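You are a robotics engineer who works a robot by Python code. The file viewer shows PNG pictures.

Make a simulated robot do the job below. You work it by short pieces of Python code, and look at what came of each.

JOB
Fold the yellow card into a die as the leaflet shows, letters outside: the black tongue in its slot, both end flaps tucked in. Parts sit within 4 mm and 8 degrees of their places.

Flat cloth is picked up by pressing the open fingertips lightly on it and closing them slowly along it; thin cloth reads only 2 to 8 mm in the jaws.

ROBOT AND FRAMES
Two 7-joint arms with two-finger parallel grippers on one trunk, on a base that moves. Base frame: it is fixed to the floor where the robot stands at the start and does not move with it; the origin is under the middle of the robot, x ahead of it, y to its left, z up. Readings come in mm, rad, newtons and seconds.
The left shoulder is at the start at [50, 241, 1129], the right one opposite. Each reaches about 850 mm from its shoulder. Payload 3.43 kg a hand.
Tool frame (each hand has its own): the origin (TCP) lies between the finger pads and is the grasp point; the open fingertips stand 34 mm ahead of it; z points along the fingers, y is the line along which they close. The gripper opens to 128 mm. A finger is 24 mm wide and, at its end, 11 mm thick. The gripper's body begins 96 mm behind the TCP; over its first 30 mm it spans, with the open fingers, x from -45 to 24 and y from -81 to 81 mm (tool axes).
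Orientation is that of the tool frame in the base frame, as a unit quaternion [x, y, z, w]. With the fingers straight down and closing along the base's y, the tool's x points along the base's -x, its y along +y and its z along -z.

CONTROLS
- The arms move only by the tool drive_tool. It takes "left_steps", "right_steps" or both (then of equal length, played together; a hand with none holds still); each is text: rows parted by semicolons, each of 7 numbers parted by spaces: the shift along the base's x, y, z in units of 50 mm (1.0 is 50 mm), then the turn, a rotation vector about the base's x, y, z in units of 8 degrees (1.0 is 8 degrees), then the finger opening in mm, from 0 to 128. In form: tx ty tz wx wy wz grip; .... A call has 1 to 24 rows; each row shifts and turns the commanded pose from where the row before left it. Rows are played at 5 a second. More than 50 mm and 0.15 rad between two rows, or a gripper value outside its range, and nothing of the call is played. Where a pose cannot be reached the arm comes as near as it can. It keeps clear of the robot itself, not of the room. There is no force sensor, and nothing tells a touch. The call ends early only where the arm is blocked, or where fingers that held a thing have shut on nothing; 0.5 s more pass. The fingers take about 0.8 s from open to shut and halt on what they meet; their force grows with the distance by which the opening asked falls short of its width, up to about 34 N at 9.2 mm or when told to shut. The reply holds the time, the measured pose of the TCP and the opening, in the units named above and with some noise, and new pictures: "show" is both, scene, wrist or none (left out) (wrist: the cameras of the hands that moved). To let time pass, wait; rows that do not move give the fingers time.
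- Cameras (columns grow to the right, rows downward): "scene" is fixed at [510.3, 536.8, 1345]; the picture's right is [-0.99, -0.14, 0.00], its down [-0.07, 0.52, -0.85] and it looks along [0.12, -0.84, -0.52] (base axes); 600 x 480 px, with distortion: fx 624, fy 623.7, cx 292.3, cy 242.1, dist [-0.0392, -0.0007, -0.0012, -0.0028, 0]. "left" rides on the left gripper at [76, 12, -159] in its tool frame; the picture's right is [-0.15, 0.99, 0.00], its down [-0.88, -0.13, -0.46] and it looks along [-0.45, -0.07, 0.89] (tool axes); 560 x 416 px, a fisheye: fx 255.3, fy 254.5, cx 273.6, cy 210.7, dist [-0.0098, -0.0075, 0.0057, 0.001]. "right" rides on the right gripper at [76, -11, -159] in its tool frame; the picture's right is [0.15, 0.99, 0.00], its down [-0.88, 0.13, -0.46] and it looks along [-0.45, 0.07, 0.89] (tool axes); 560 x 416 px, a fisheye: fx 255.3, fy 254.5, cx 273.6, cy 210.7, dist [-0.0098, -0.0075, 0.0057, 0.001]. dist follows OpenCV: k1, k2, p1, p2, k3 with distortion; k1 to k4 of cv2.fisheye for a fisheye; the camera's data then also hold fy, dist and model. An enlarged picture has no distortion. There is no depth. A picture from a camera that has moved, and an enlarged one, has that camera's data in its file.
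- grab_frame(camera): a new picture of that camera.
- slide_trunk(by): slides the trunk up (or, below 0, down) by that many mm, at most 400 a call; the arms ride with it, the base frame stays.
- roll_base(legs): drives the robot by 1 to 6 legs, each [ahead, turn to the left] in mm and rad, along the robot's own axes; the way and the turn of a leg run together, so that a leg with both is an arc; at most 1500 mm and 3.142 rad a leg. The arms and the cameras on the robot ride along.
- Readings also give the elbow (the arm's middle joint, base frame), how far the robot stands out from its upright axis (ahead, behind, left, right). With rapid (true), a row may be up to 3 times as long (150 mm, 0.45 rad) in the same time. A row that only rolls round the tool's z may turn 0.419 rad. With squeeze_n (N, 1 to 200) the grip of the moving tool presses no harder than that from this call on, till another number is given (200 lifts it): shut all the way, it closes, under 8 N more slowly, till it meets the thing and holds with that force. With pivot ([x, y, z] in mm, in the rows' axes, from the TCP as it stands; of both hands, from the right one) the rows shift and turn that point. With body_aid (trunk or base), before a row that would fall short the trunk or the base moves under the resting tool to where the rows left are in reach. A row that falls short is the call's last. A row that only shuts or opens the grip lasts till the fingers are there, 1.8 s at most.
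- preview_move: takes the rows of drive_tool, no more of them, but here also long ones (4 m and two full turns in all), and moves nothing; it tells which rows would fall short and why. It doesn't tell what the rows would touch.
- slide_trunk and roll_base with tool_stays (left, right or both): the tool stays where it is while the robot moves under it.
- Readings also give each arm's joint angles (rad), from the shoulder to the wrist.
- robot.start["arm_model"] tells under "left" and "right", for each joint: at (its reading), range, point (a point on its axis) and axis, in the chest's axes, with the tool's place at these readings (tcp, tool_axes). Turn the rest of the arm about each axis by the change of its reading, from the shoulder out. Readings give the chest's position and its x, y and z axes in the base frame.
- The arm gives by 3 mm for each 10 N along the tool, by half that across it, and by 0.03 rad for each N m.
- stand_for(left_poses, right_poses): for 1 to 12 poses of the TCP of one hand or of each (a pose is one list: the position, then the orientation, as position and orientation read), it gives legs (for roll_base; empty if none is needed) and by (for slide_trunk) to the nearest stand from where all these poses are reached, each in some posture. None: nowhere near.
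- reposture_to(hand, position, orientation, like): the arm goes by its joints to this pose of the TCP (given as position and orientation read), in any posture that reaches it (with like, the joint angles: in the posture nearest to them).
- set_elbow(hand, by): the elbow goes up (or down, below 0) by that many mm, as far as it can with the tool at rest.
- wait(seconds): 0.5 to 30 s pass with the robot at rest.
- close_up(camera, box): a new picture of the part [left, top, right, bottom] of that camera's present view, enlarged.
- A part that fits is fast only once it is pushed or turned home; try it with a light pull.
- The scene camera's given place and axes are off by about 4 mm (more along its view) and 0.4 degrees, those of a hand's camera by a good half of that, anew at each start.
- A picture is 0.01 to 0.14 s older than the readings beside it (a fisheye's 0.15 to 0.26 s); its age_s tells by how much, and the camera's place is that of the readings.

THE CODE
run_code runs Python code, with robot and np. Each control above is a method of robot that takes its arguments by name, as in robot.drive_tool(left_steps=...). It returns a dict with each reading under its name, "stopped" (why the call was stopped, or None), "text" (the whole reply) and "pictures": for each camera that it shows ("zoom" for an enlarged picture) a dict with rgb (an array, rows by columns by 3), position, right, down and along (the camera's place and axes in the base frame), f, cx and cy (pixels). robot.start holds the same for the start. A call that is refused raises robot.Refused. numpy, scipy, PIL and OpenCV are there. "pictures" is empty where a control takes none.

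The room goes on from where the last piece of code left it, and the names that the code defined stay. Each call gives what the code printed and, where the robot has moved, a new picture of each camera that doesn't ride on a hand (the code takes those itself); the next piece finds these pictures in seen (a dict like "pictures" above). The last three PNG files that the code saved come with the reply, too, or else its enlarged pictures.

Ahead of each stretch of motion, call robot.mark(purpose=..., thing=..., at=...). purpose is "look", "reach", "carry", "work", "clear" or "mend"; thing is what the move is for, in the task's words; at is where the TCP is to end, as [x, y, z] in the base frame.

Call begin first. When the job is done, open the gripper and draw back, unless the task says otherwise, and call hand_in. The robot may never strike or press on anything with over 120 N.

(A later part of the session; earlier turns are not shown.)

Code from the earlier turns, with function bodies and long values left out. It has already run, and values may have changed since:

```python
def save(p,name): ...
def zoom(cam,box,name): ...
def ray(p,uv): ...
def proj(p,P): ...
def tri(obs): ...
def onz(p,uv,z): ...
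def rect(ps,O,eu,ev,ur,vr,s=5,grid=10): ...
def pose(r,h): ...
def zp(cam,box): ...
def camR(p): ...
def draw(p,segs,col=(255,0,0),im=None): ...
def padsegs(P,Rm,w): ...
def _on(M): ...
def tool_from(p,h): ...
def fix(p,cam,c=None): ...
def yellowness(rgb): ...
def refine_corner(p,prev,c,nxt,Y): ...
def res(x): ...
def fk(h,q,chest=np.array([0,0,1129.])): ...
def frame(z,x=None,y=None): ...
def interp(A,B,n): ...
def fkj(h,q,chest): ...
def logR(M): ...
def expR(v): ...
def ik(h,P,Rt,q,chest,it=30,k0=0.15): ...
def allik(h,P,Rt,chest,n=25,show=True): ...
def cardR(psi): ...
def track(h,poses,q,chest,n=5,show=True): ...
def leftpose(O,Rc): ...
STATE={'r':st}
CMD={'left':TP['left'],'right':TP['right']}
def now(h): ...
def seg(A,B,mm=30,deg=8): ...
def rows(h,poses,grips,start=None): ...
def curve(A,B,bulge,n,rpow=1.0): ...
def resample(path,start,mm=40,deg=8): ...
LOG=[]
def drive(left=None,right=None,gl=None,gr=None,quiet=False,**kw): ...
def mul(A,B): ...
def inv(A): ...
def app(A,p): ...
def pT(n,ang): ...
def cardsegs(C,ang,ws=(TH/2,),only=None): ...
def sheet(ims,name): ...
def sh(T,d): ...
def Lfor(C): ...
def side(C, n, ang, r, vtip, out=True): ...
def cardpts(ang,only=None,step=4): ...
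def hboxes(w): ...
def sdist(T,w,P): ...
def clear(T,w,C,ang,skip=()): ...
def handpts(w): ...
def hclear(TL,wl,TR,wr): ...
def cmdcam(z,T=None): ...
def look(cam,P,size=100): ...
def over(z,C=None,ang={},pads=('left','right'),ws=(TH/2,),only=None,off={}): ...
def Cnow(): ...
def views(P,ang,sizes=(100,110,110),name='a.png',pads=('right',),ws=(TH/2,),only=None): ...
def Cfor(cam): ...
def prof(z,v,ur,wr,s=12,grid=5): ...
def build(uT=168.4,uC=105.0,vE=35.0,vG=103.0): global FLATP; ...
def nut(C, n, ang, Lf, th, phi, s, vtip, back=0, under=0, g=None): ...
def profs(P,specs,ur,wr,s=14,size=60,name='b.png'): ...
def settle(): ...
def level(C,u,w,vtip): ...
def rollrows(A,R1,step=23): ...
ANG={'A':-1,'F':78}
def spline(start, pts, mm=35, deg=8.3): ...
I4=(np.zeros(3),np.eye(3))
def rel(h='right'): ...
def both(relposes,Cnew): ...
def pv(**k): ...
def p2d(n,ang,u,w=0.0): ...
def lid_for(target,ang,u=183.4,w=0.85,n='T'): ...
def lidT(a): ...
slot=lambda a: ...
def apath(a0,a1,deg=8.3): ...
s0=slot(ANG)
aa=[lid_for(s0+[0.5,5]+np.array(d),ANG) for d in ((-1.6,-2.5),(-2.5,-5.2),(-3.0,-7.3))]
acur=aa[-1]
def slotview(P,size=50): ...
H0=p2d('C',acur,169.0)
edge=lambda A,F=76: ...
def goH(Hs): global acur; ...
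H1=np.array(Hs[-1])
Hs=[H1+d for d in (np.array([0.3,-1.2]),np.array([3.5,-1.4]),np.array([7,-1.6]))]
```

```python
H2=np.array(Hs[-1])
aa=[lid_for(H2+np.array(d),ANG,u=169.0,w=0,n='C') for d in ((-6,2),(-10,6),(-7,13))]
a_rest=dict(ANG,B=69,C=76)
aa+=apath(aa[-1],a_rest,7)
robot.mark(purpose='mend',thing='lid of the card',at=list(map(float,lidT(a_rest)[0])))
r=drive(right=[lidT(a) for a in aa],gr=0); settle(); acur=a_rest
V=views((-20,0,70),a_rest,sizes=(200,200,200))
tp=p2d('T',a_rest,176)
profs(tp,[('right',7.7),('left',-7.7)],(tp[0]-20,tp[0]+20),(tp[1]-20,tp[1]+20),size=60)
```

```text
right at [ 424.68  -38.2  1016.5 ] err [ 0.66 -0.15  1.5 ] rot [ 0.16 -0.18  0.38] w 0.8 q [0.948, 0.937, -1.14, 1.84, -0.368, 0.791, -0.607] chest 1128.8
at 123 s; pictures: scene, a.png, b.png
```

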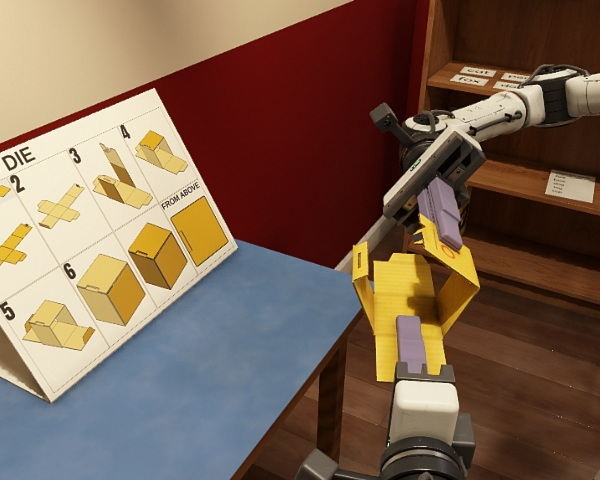

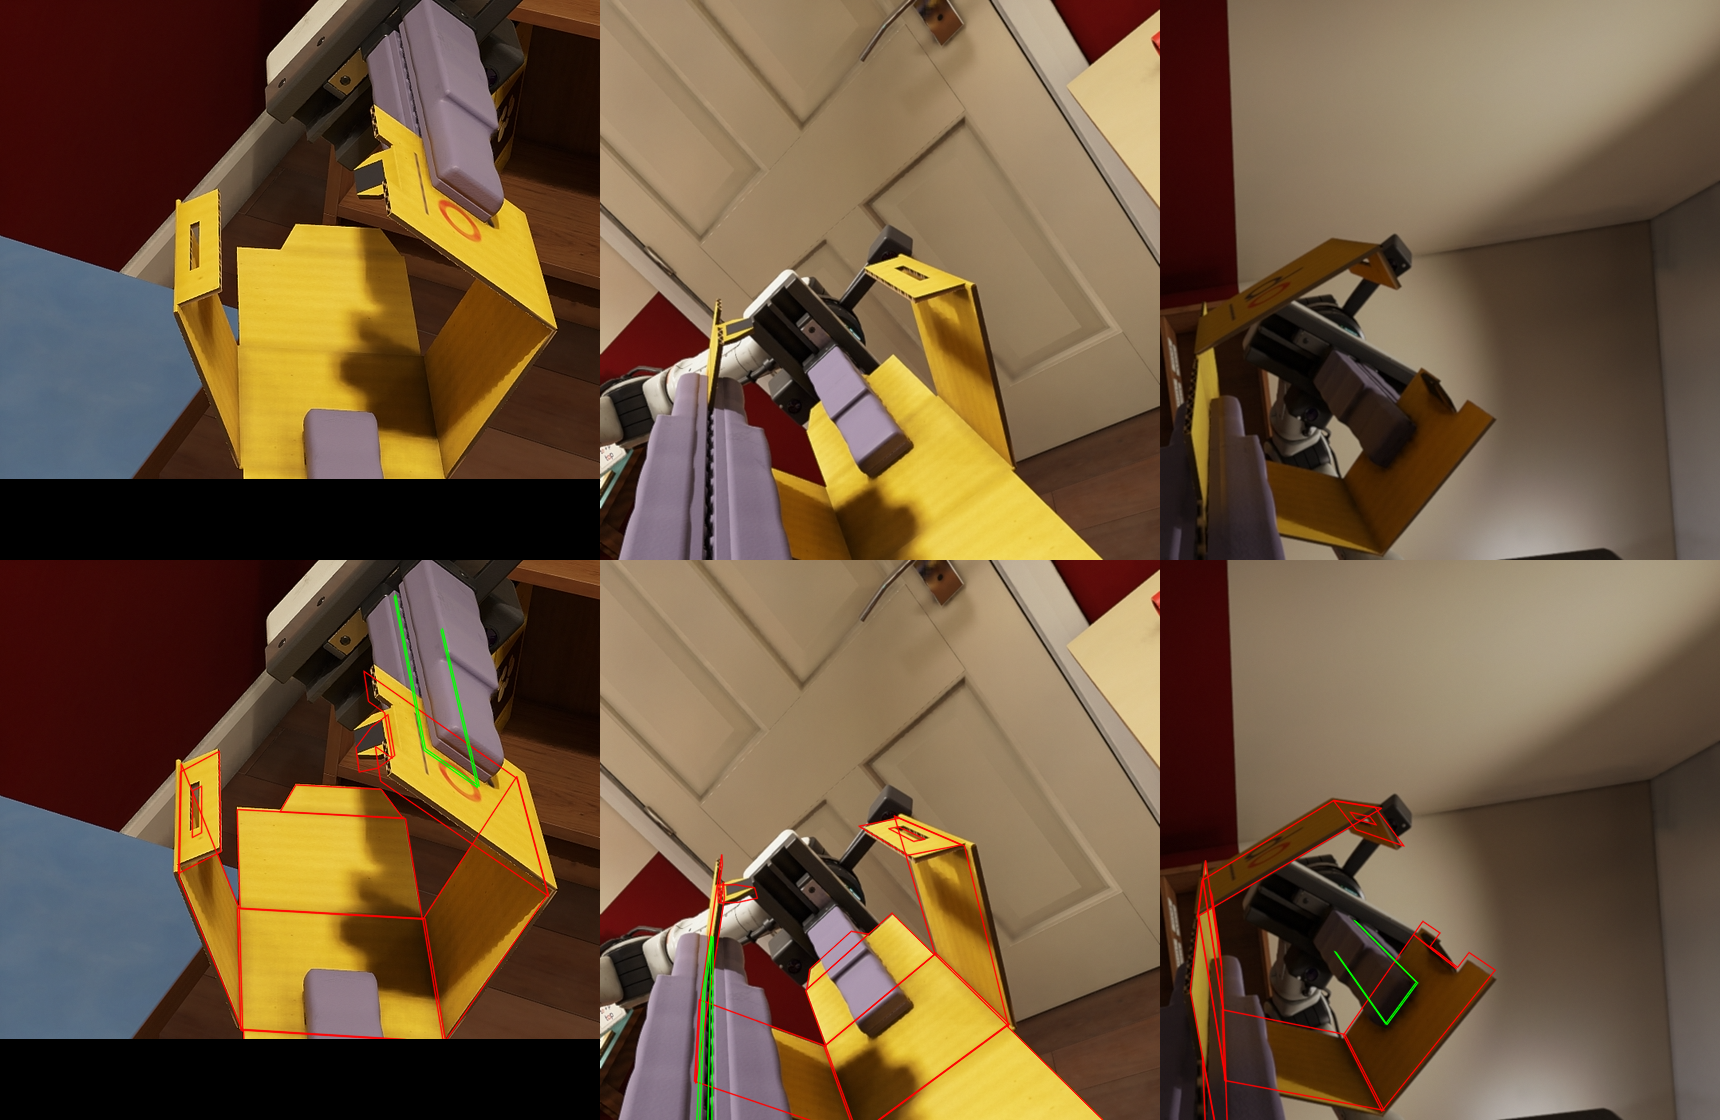

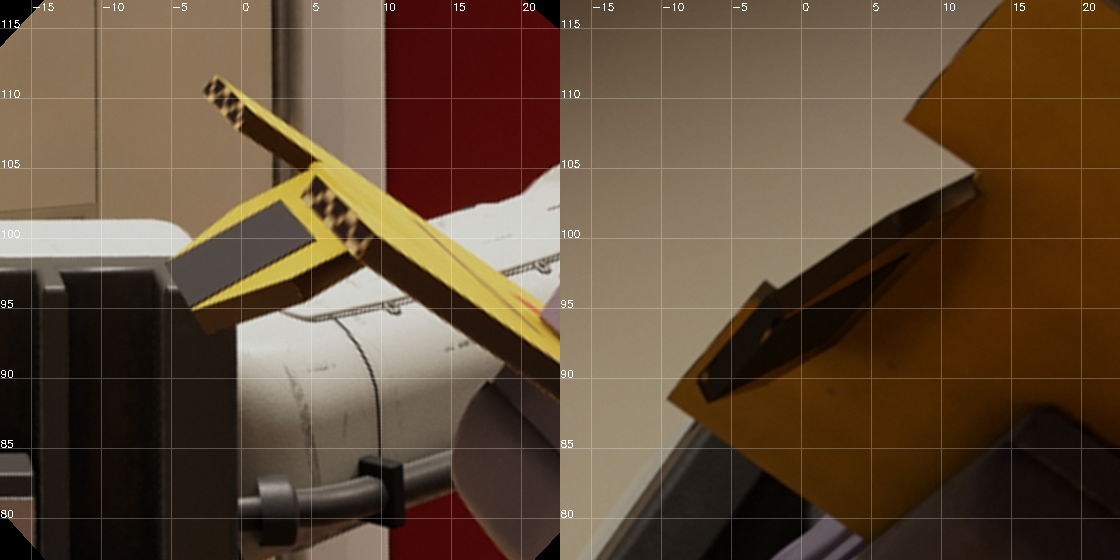

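```python
ANG.update(T=64); acur=dict(acur,T=64)
CFIX=Cnow()
def Cnow(): return CFIX
Lb=sh(CMD['left'],-30*CFIX[1][:,1])
robot.mark(purpose='mend',thing='slot wall of the card',at=list(map(float,Lb[0])))
r=drive(left=[CMD['left']]+seg(CMD['left'],Lb,15),gl=26); settle()
V=views((-10,0,45),acur,sizes=(220,220,220),pads=('left',))
```

```text
left at [452.93  80.56 930.27] err [ 0.36 -0.61  0.27] rot [ 0.08 -0.    0.01] w 25.4 q [0.604, 0.85, -0.852, 1.632, -0.545, 0.963, -0.068] chest 1128.8
at 125 s; pictures: scene, a.png
```

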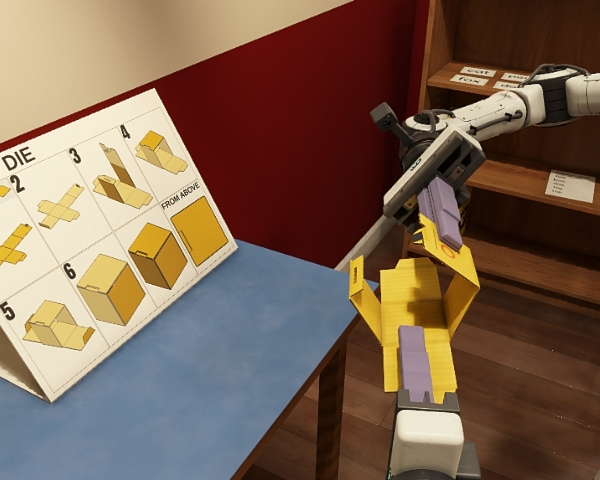

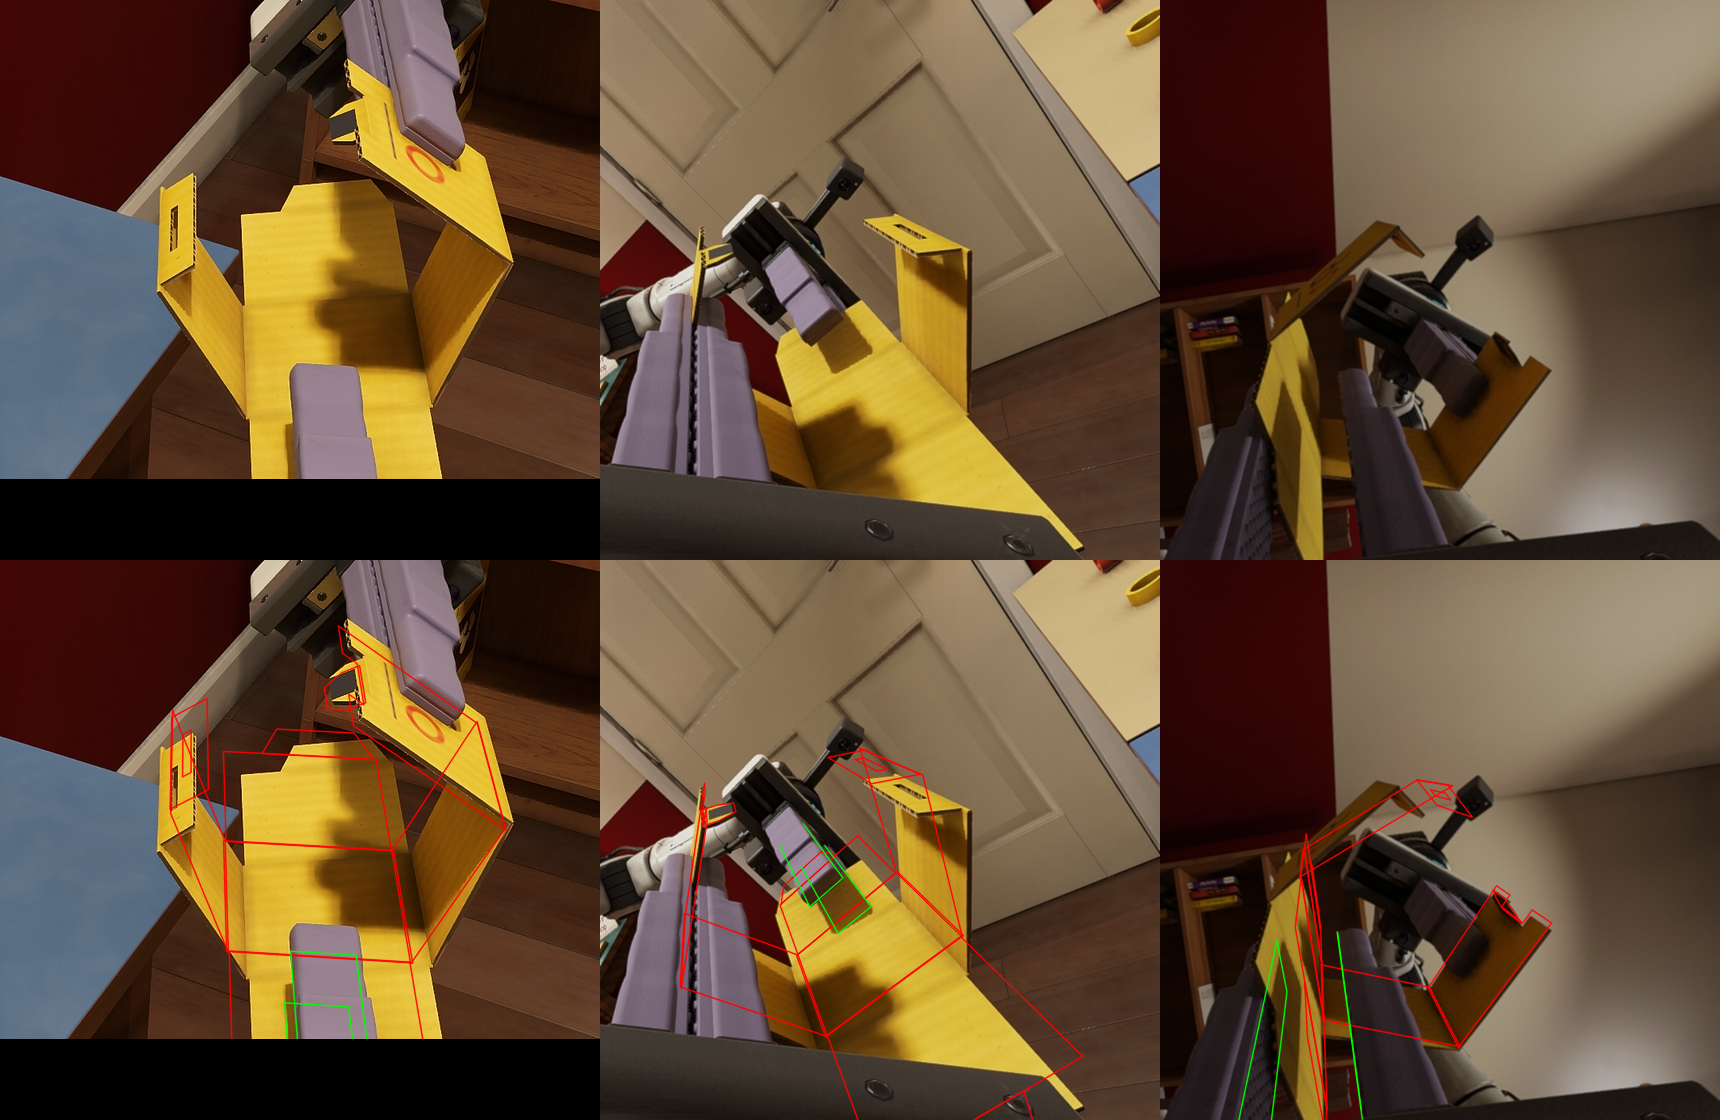

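```python
def lside(u,w,vtip,adeg):
    a=np.radians(adeg); return mul(CFIX,(np.array([u,vtip-34,w]),frame([0,1,0],x=[-np.cos(a),0,np.sin(a)])))
ps=spline(CMD['left'],[lside(-25,-9,-48,0),lside(-52,-12,-48,0)],mm=14)
r=drive(left=ps,gl=30); settle()
profs((0,40),[('scene',-35.4),('left',-35.4)],(-90,80),(-35,115),s=5,size=240)
```

```text
left at [502.65  82.28 916.42] err [-1.45 -1.49 -1.58] rot [ 0.15  0.03 -0.16] w 29.3 q [0.712, 0.716, -0.874, 1.363, -0.567, 1.093, -0.089] chest 1128.8
at 127 s; pictures: scene, b.png
```

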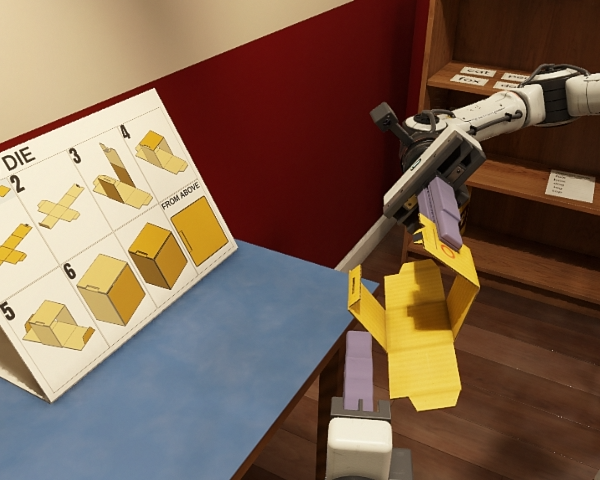

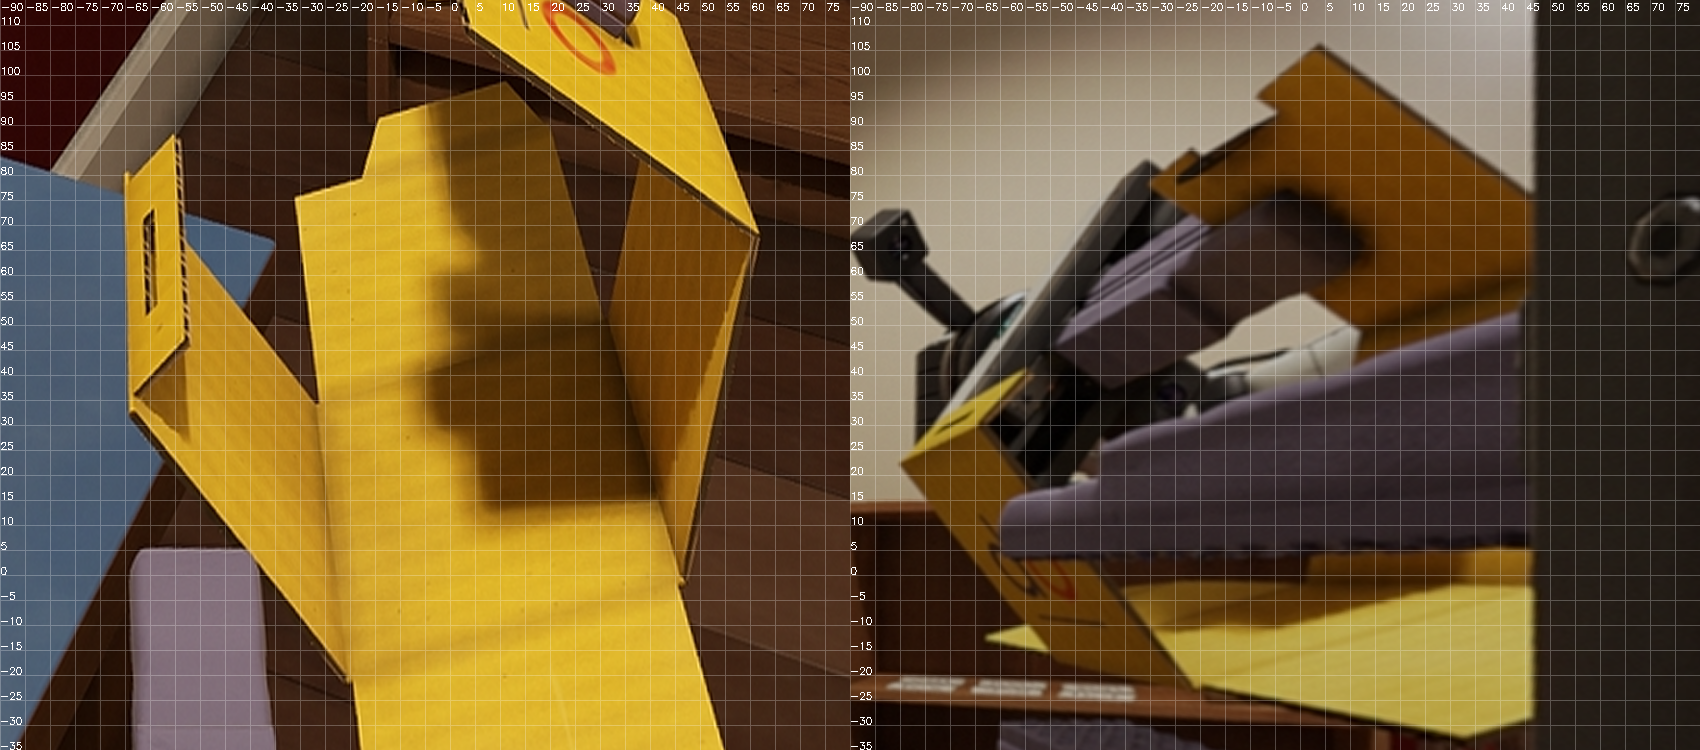

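```python
def baseAt(hA,tilt):
    Rr=expR([0,-np.radians(tilt),0]); return (np.array([hA[0],0,hA[1]])+Rr@np.array([35,0,0.]),Rr)
Bs=baseAt((-20.5,-22.5),16.5); a_s=dict(acur,A=68,B=62,C=67)
L1=lside(-42.9,5.7,-46,51.5); L2=lside(-42.9,5.7,-6,51.5)
ps=seg(CMD['left'],L1,20,8.4)+seg(L1,L2,20); gs=list(np.linspace(28,18,len(ps)))
cl=[clear(T,g,mul(CFIX,Bs),a_s) for T,g in zip(ps,gs)]; print(cl,hclear(L2,18,CMD['right'],1))
if pv(left=ps) and min(c[1] for c in cl)>3:
    robot.mark(purpose='reach',thing='slot wall of the card',at=list(map(float,L2[0])))
    r=drive(left=ps+[L2],gl=gs+[0],squeeze_n=25); settle()
    profs((0,40),[('scene',-35.4),('left',-35.4),('right',35.4)],(-90,80),(-35,115),s=4,size=240)
```

```text
[('A', 11.5), ('A', 11.2), ('A', 10.9), ('A', 10.6), ('A', 10.7), ('A', 11.9), ('A', 13.9), ('A', 8.8), ('A', 8.1)] 75.2
every row is in reach
left at [496.65  40.12 934.17] err [ 0.17 -1.35 -1.53] rot [-0.01 -0.11  0.24] w 1.1 q [0.632, 0.611, -0.726, 1.47, -0.777, 1.028, -0.824] chest 1128.8
at 130 s; pictures: scene
```

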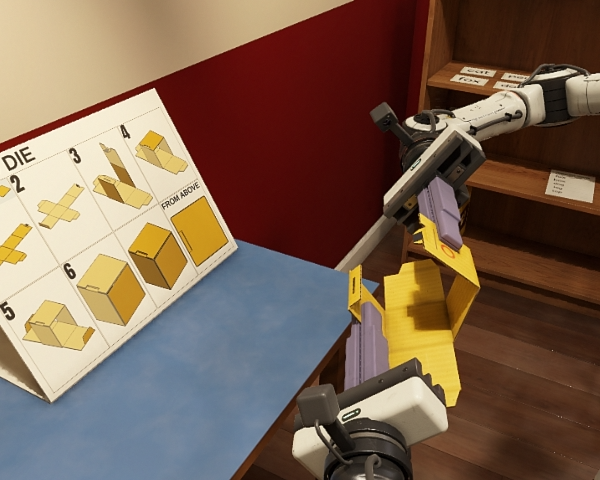

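```python
def wallT(A,B0=I4):
    return mul(mul(mul(CFIX,B0),pT('A',{'A':A})),(np.array([-35-36,-40,0.]),frame([0,1,0],x=[-1,0,0])))
print(wallT(68,Bs)[0]-CMD['left'][0])
ANG.update(A=120,F=76)
Eoff=np.array([2.5,1.2])
a_pre=lid_for(slot(ANG)-Eoff+[3.5,5],dict(ANG)); print(slot(ANG),a_pre)
n=10; lp=[];rp=[]
for i in range(1,n+4):
    t=min(1,i/n); B0=baseAt(np.array([-20.5,-22.5])*(1-t)+np.array([-35,0])*t,16.5*(1-t)); A=68+52*t; lp.append(wallT(A,B0))
    s=np.clip((i-5)/(n-2),0,1); a=dict(ANG,B=acur['B']+(a_pre['B']-acur['B'])*s,C=acur['C']+(a_pre['C']-acur['C'])*s); rp.append(lidT(a))
    print(np.round(app(mul(B0,pT('F',dict(ANG,A=A))),(-119.7,0,0))[[0,2]]),np.round(p2d('T',a,183.4)),end='; ')
if pv(left=lp,right=rp):
    robot.mark(purpose='work',thing='black tongue into its slot',at=list(map(float,rp[-1][0])))
    r=drive(left=lp,right=rp,gl=0,gr=0); settle(); acur=a_pre
    slotview((10,62))
```

```text
[ 0.01  0.   -0.03]
[ 6.26 58.  ] {'A': 120, 'F': 76, 'T': 64, 'B': 52.32763793761015, 'C': 111.65711561946263}
[-46.  50.] [-5. 95.]; [-39.  54.] [-5. 95.]; [-32.  58.] [-5. 95.]; [-25.  60.] [-5. 95.]; [-17.  62.] [-5. 95.]; [-10.  62.] [-4. 91.]; [-3. 62.] [-2. 88.]; [ 3. 60.] [-1. 84.]; [ 9. 58.] [ 0. 80.]; [15. 55.] [ 2. 75.]; [15. 55.] [ 3. 71.]; [15. 55.] [ 5. 67.]; [15. 55.] [ 7. 62.]; every row is in reach
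left at [469.59  39.29 961.12] err [-1.   -1.28 -0.06] rot [-0.15 -0.02 -0.13] w 1.1 q [0.499, 0.56, -0.506, 1.634, -0.979, 1.079, -1.822] chest 1128.8
right at [413.35 -38.71 994.84] err [ 1.91 -0.23  0.5 ] rot [-0.17 -0.13  0.3 ] w 0.8 q [0.97, 0.972, -1.246, 1.862, -0.284, 0.763, -0.396] chest 1128.8
right cam in card frame [-29.97 202.28  95.4 ]
at 134 s; pictures: scene, a.png
```

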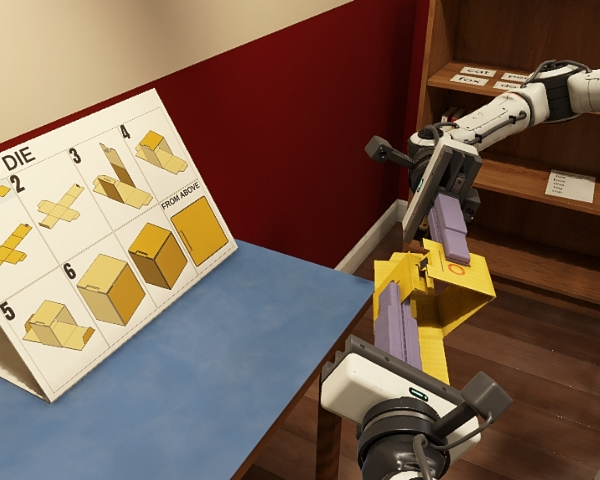

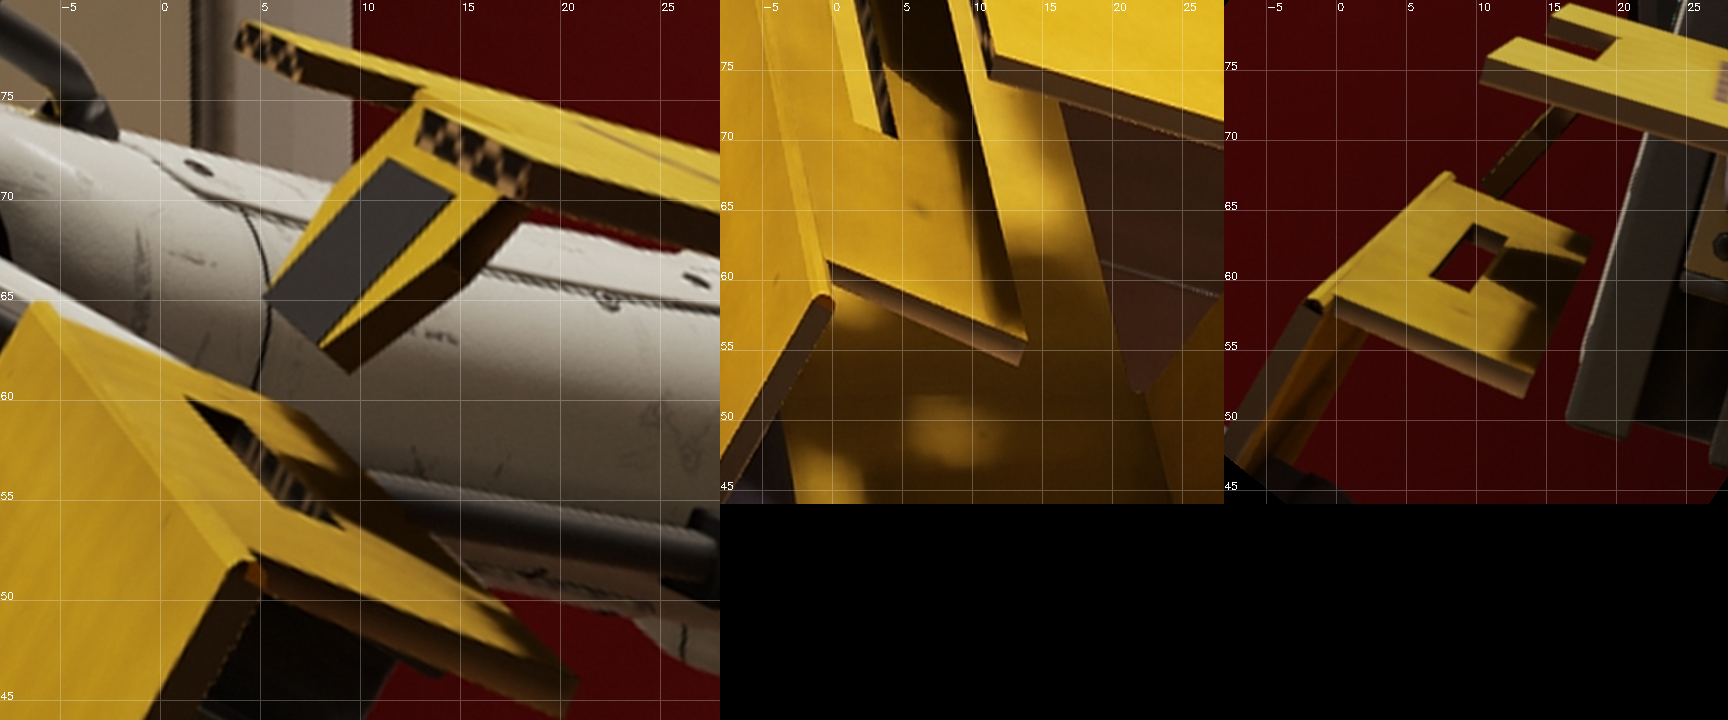

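```python
ANG.update(F=82.4,T=63.5)
Eoff=(np.array([8.7,62.0])-np.array([6.3,55.7]))-(p2d('T',dict(acur,T=63.5),183.4,0)-slot(ANG)); print(Eoff)
def ins(L,ang,d=(0,0)):
    return lid_for(p2d('F',ang,-110.45,0)-Eoff+np.array(d),ang,u=183.4-L,w=0)
aa=[ins(L,ANG) for L in (-4.5,-2.5,-0.5,2,5)]
print([(round(a['B'],1),round(a['C'],1)) for a in aa])
r=drive(right=[lidT(a) for a in aa],gr=0); settle(); acur=aa[-1]
slotview((8,58))
```

```text
[1.95 1.06]
[(51.9, 114.7), (53.2, 115.4), (54.5, 116.1), (56.0, 117.1), (57.7, 118.4)]
right at [418.95 -38.5  991.41] err [ 0.83 -0.25  0.83] rot [-0.1  -0.02  0.33] w 0.8 q [1.007, 0.958, -1.293, 1.829, -0.248, 0.771, -0.218] chest 1128.8
right cam in card frame [-41.34 202.28  75.57]
at 135 s; pictures: scene, a.png
```

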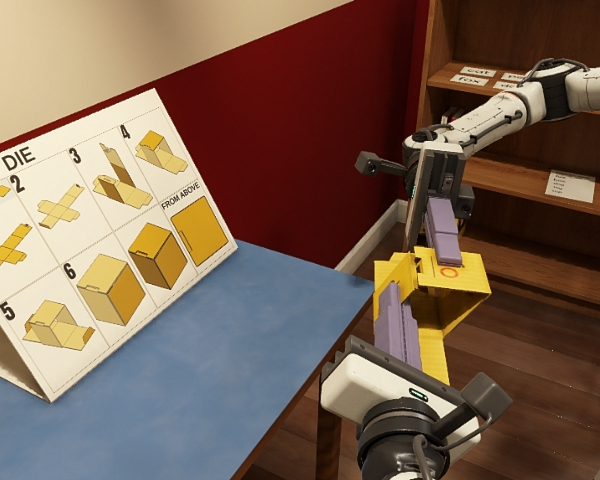

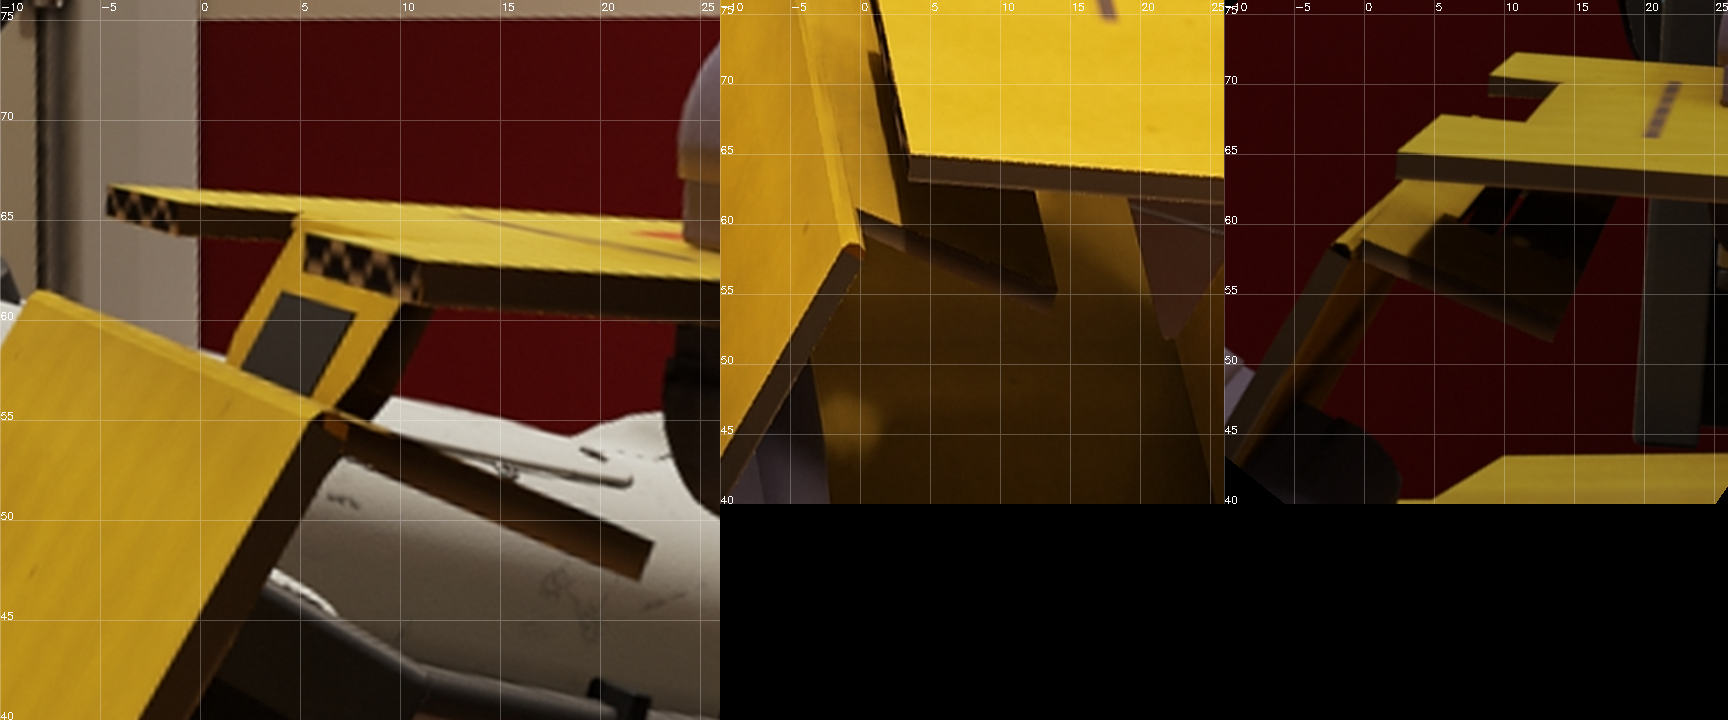

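```python
sched=[(119,7.3),(115,8.4),(110,9.2),(105,10),(100,10.8),(95,11.4),(90,11.7)]
aa=[ins(L,dict(ANG,A=A,F=max(82.4,180-A))) for A,L in sched]
print([(round(a['B'],1),round(a['C'],1)) for a in aa])
r=drive(left=[wallT(a['A']) for a in aa],right=[lidT(a) for a in aa],gl=0,gr=0); settle(); acur=aa[-1]
slotview((-27,65))
V=views((0,0,45),acur,sizes=(160,160,160),pads=(),name='b.png')
```

```text
[(59.9, 118.5), (64.2, 114.9), (69.3, 110.1), (74.4, 105.1), (79.6, 100.2), (84.7, 95.3), (89.7, 90.6)]
left at [488.76  40.73 966.75] err [ 0.18 -0.47  0.75] rot [-0.03 -0.18  0.24] w 1.1 q [0.59, 0.588, -0.595, 1.566, -0.901, 1.051, -1.342] chest 1128.8
right at [ 456.75  -35.67 1000.92] err [1.54 1.29 2.11] rot [0.18 0.17 0.46] w 0.8 q [1.075, 0.878, -1.304, 1.681, -0.239, 0.845, -0.112] chest 1128.8
right cam in card frame [-79.26 202.28  78.1 ]
at 138 s; pictures: scene, a.png, b.png
```

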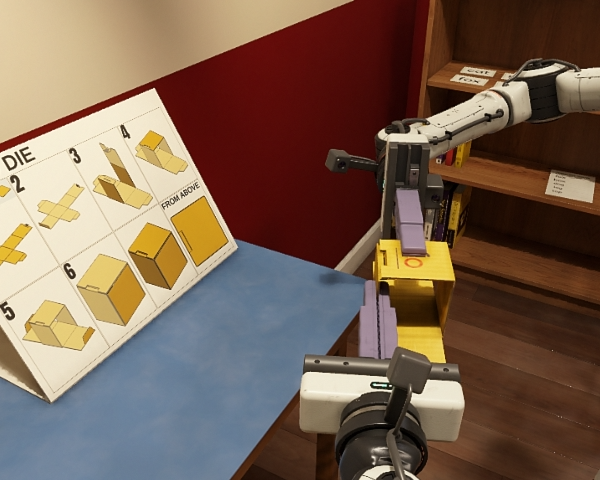

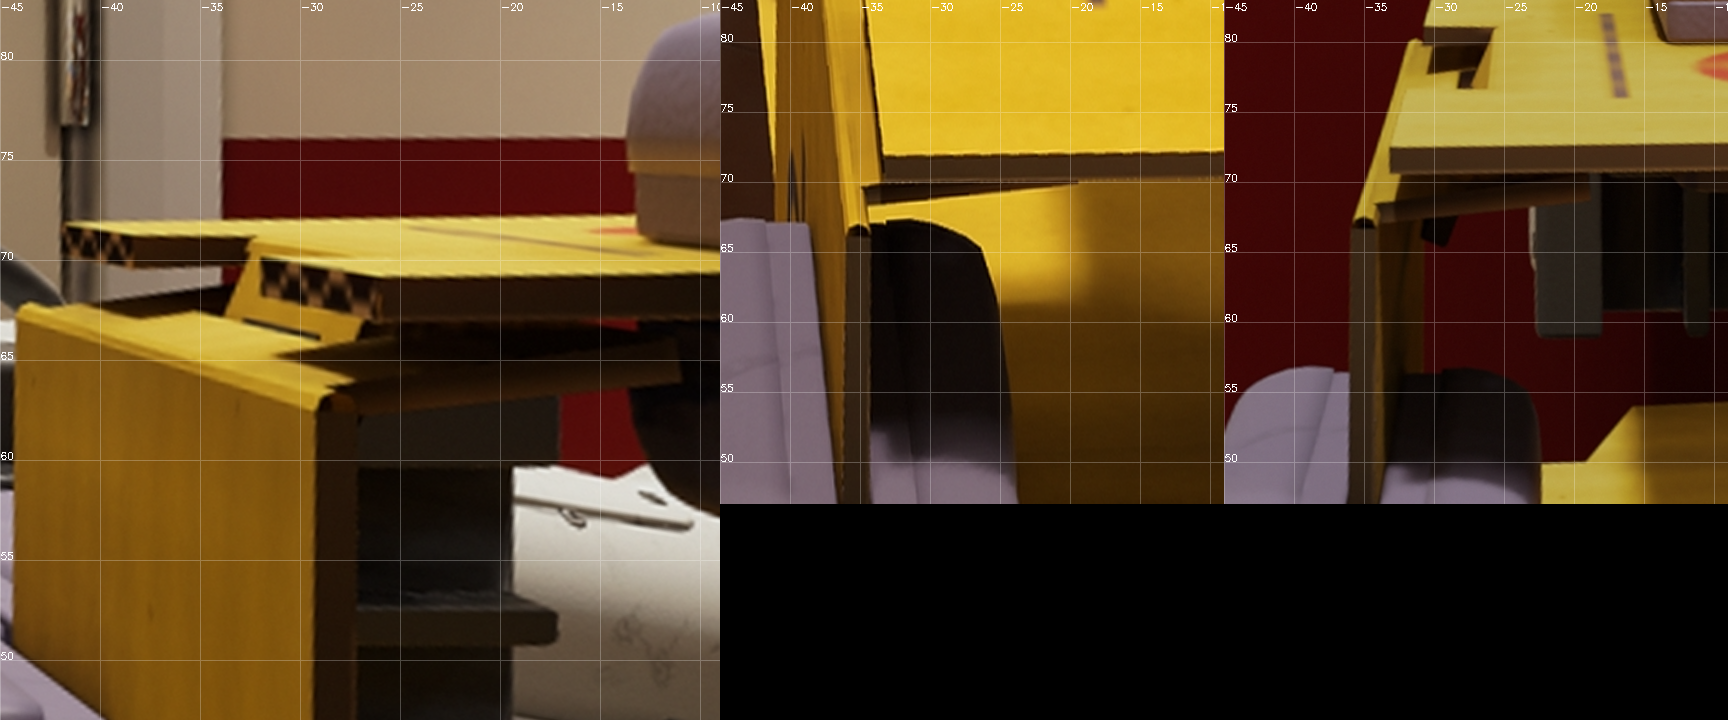

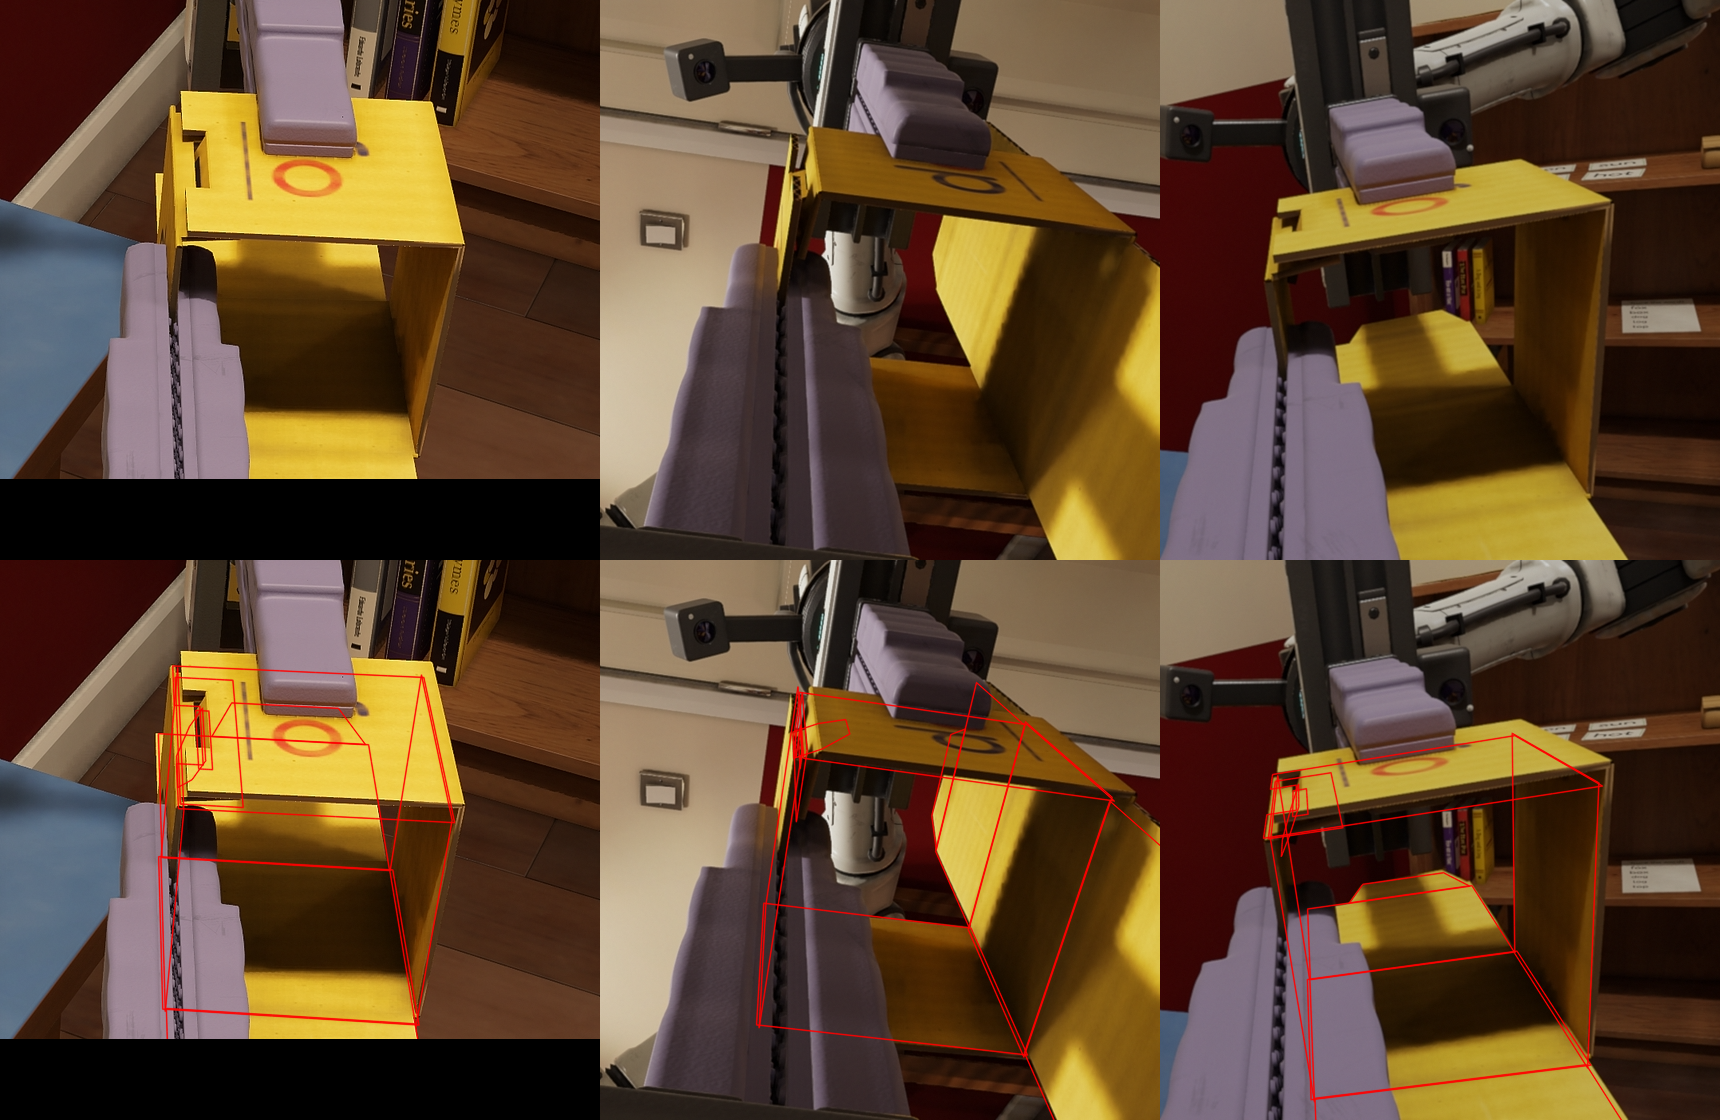

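```python
def cv(u,v,w): return CFIX[1]@np.array([u,v,w],float)
T0=CMD['right']; Rl=lidT(dict(ANG,B=90,C=90))[1]
r=drive(right=[(T0[0]+cv(-1.3,0,-1.7),Rl),(T0[0]+cv(-2.6,0,-3.6),Rl)],gr=0); r=settle()
slotview((-27,65))
V=views((0,0,45),dict(ANG,A=90,B=90,C=90,F=90,T=90),sizes=(160,160,160),pads=(),name='b.png')
```

```text
right at [457.53 -36.51 998.25] err [-0.27  0.35  3.04] rot [0.38 0.36 0.66] w 0.8 q [1.068, 0.871, -1.302, 1.669, -0.239, 0.852, -0.122] chest 1128.8
right cam in card frame [-81.81 202.28  74.92]
at 139 s; pictures: scene, a.png, b.png
```

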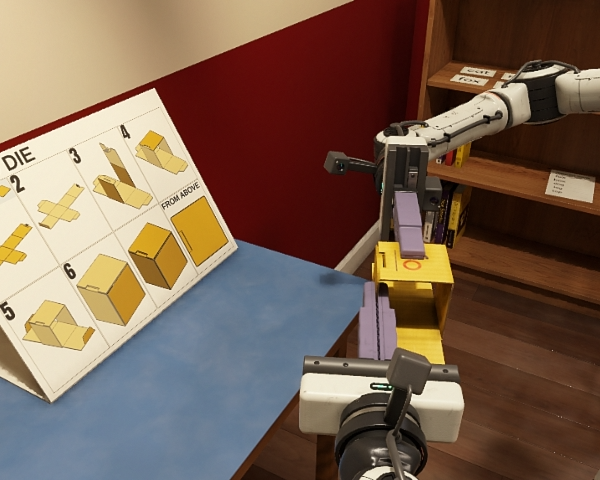

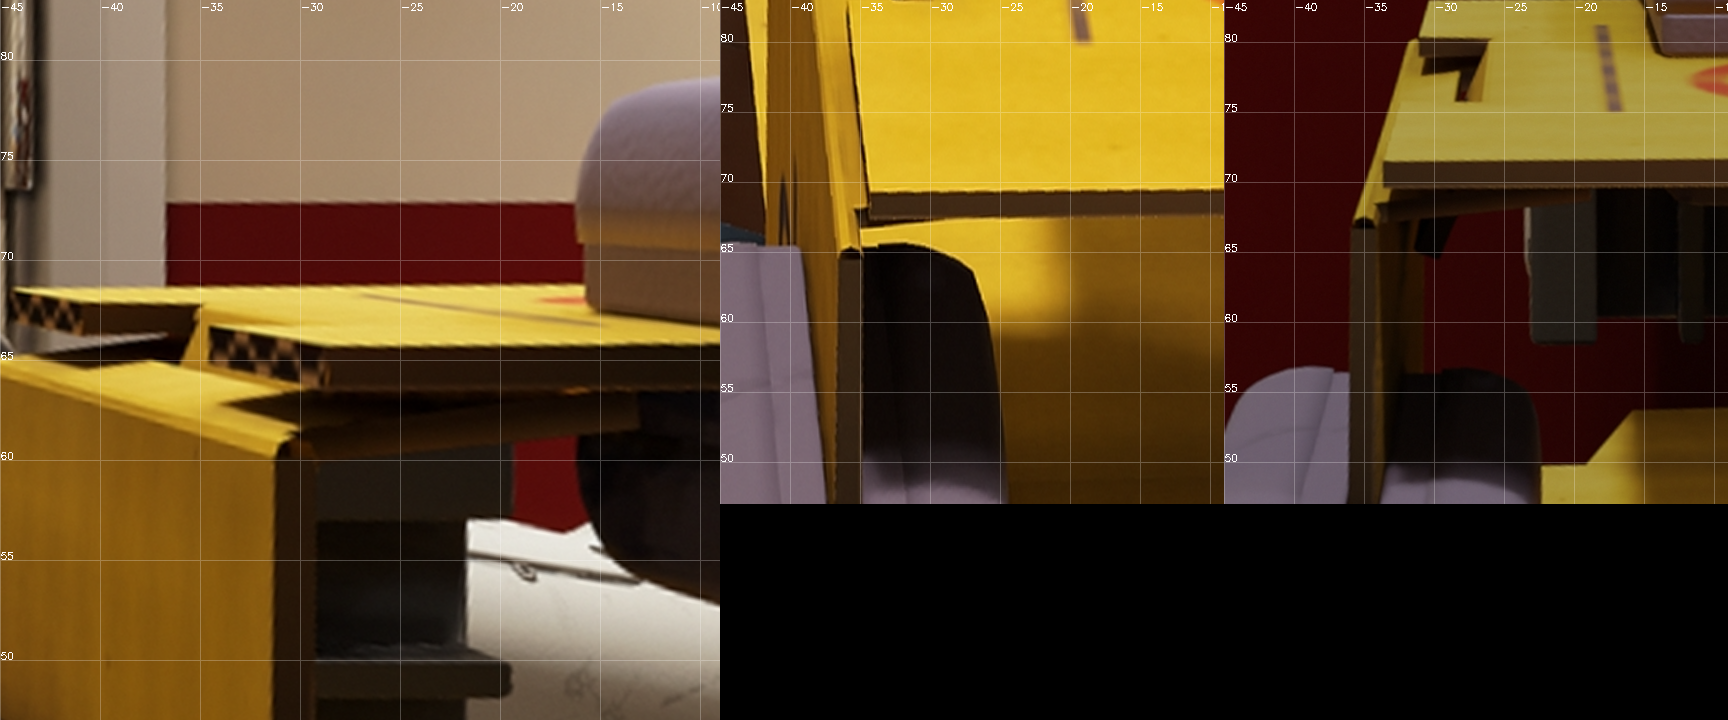

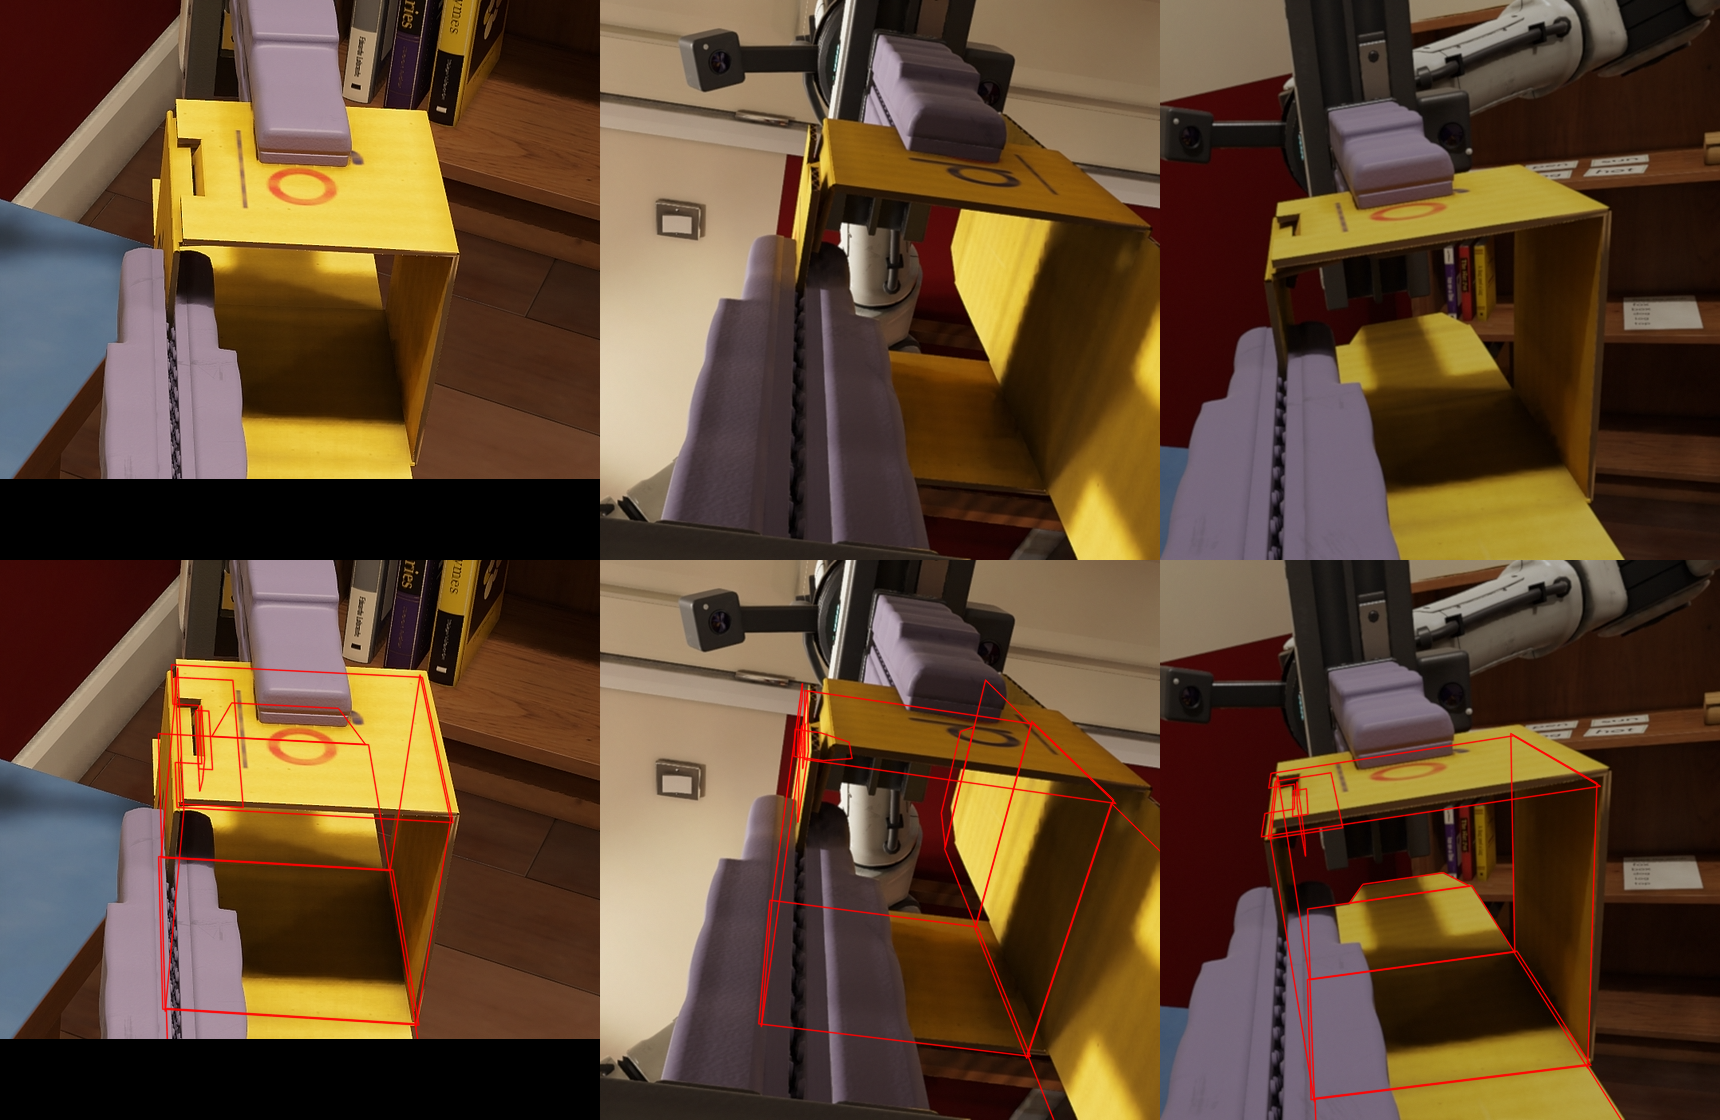

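```python
def gam(im,g=0.55): return (255*(im/255.)**g).astype(np.uint8)
zl=look('left',app(CFIX,(-28,-10,63)),42); zr=look('right',app(CFIX,(-28,15,66)),42); zs_=look('scene',app(CFIX,(-28,0,68)),50)
sheet([gam(zl['rgb']),gam(np.rot90(zr['rgb'],-1)),zs_['rgb']],'a.png')
for k in ('left_position','right_position','left_orientation','right_orientation','left_gripper_width','right_gripper_width'): print(k,STATE['r'][k],[l[1][k] for l in LOG[-3:]])
print(CMD['left'][0],CMD['right'][0])
```

```text
left_position [489.3, 40.1, 963.6] [[487.6, 39.2, 965.3], [487.6, 39.2, 965.3], [489.3, 40.3, 963.6]]
right_position [456.0, -35.6, 997.5] [[454.6, -37.2, 1001.1], [454.6, -37.2, 1001.1], [456.0, -35.4, 997.6]]
left_orientation [0.51, -0.492, 0.51, 0.487] [[0.509, -0.491, 0.51, 0.489], [0.509, -0.491, 0.51, 0.489], [0.511, -0.491, 0.51, 0.487]]
right_orientation [-0.704, -0.015, 0.018, 0.709] [[-0.705, -0.012, 0.02, 0.708], [-0.705, -0.012, 0.02, 0.708], [-0.705, -0.015, 0.018, 0.709]]
left_gripper_width 1.1 [1.1, 1.1, 1.1]
right_gripper_width 0.8 [0.8, 0.8, 0.8]
[488.58  41.2  966.  ] [457.8  -36.86 995.21]
at 139 s; pictures: a.png
```

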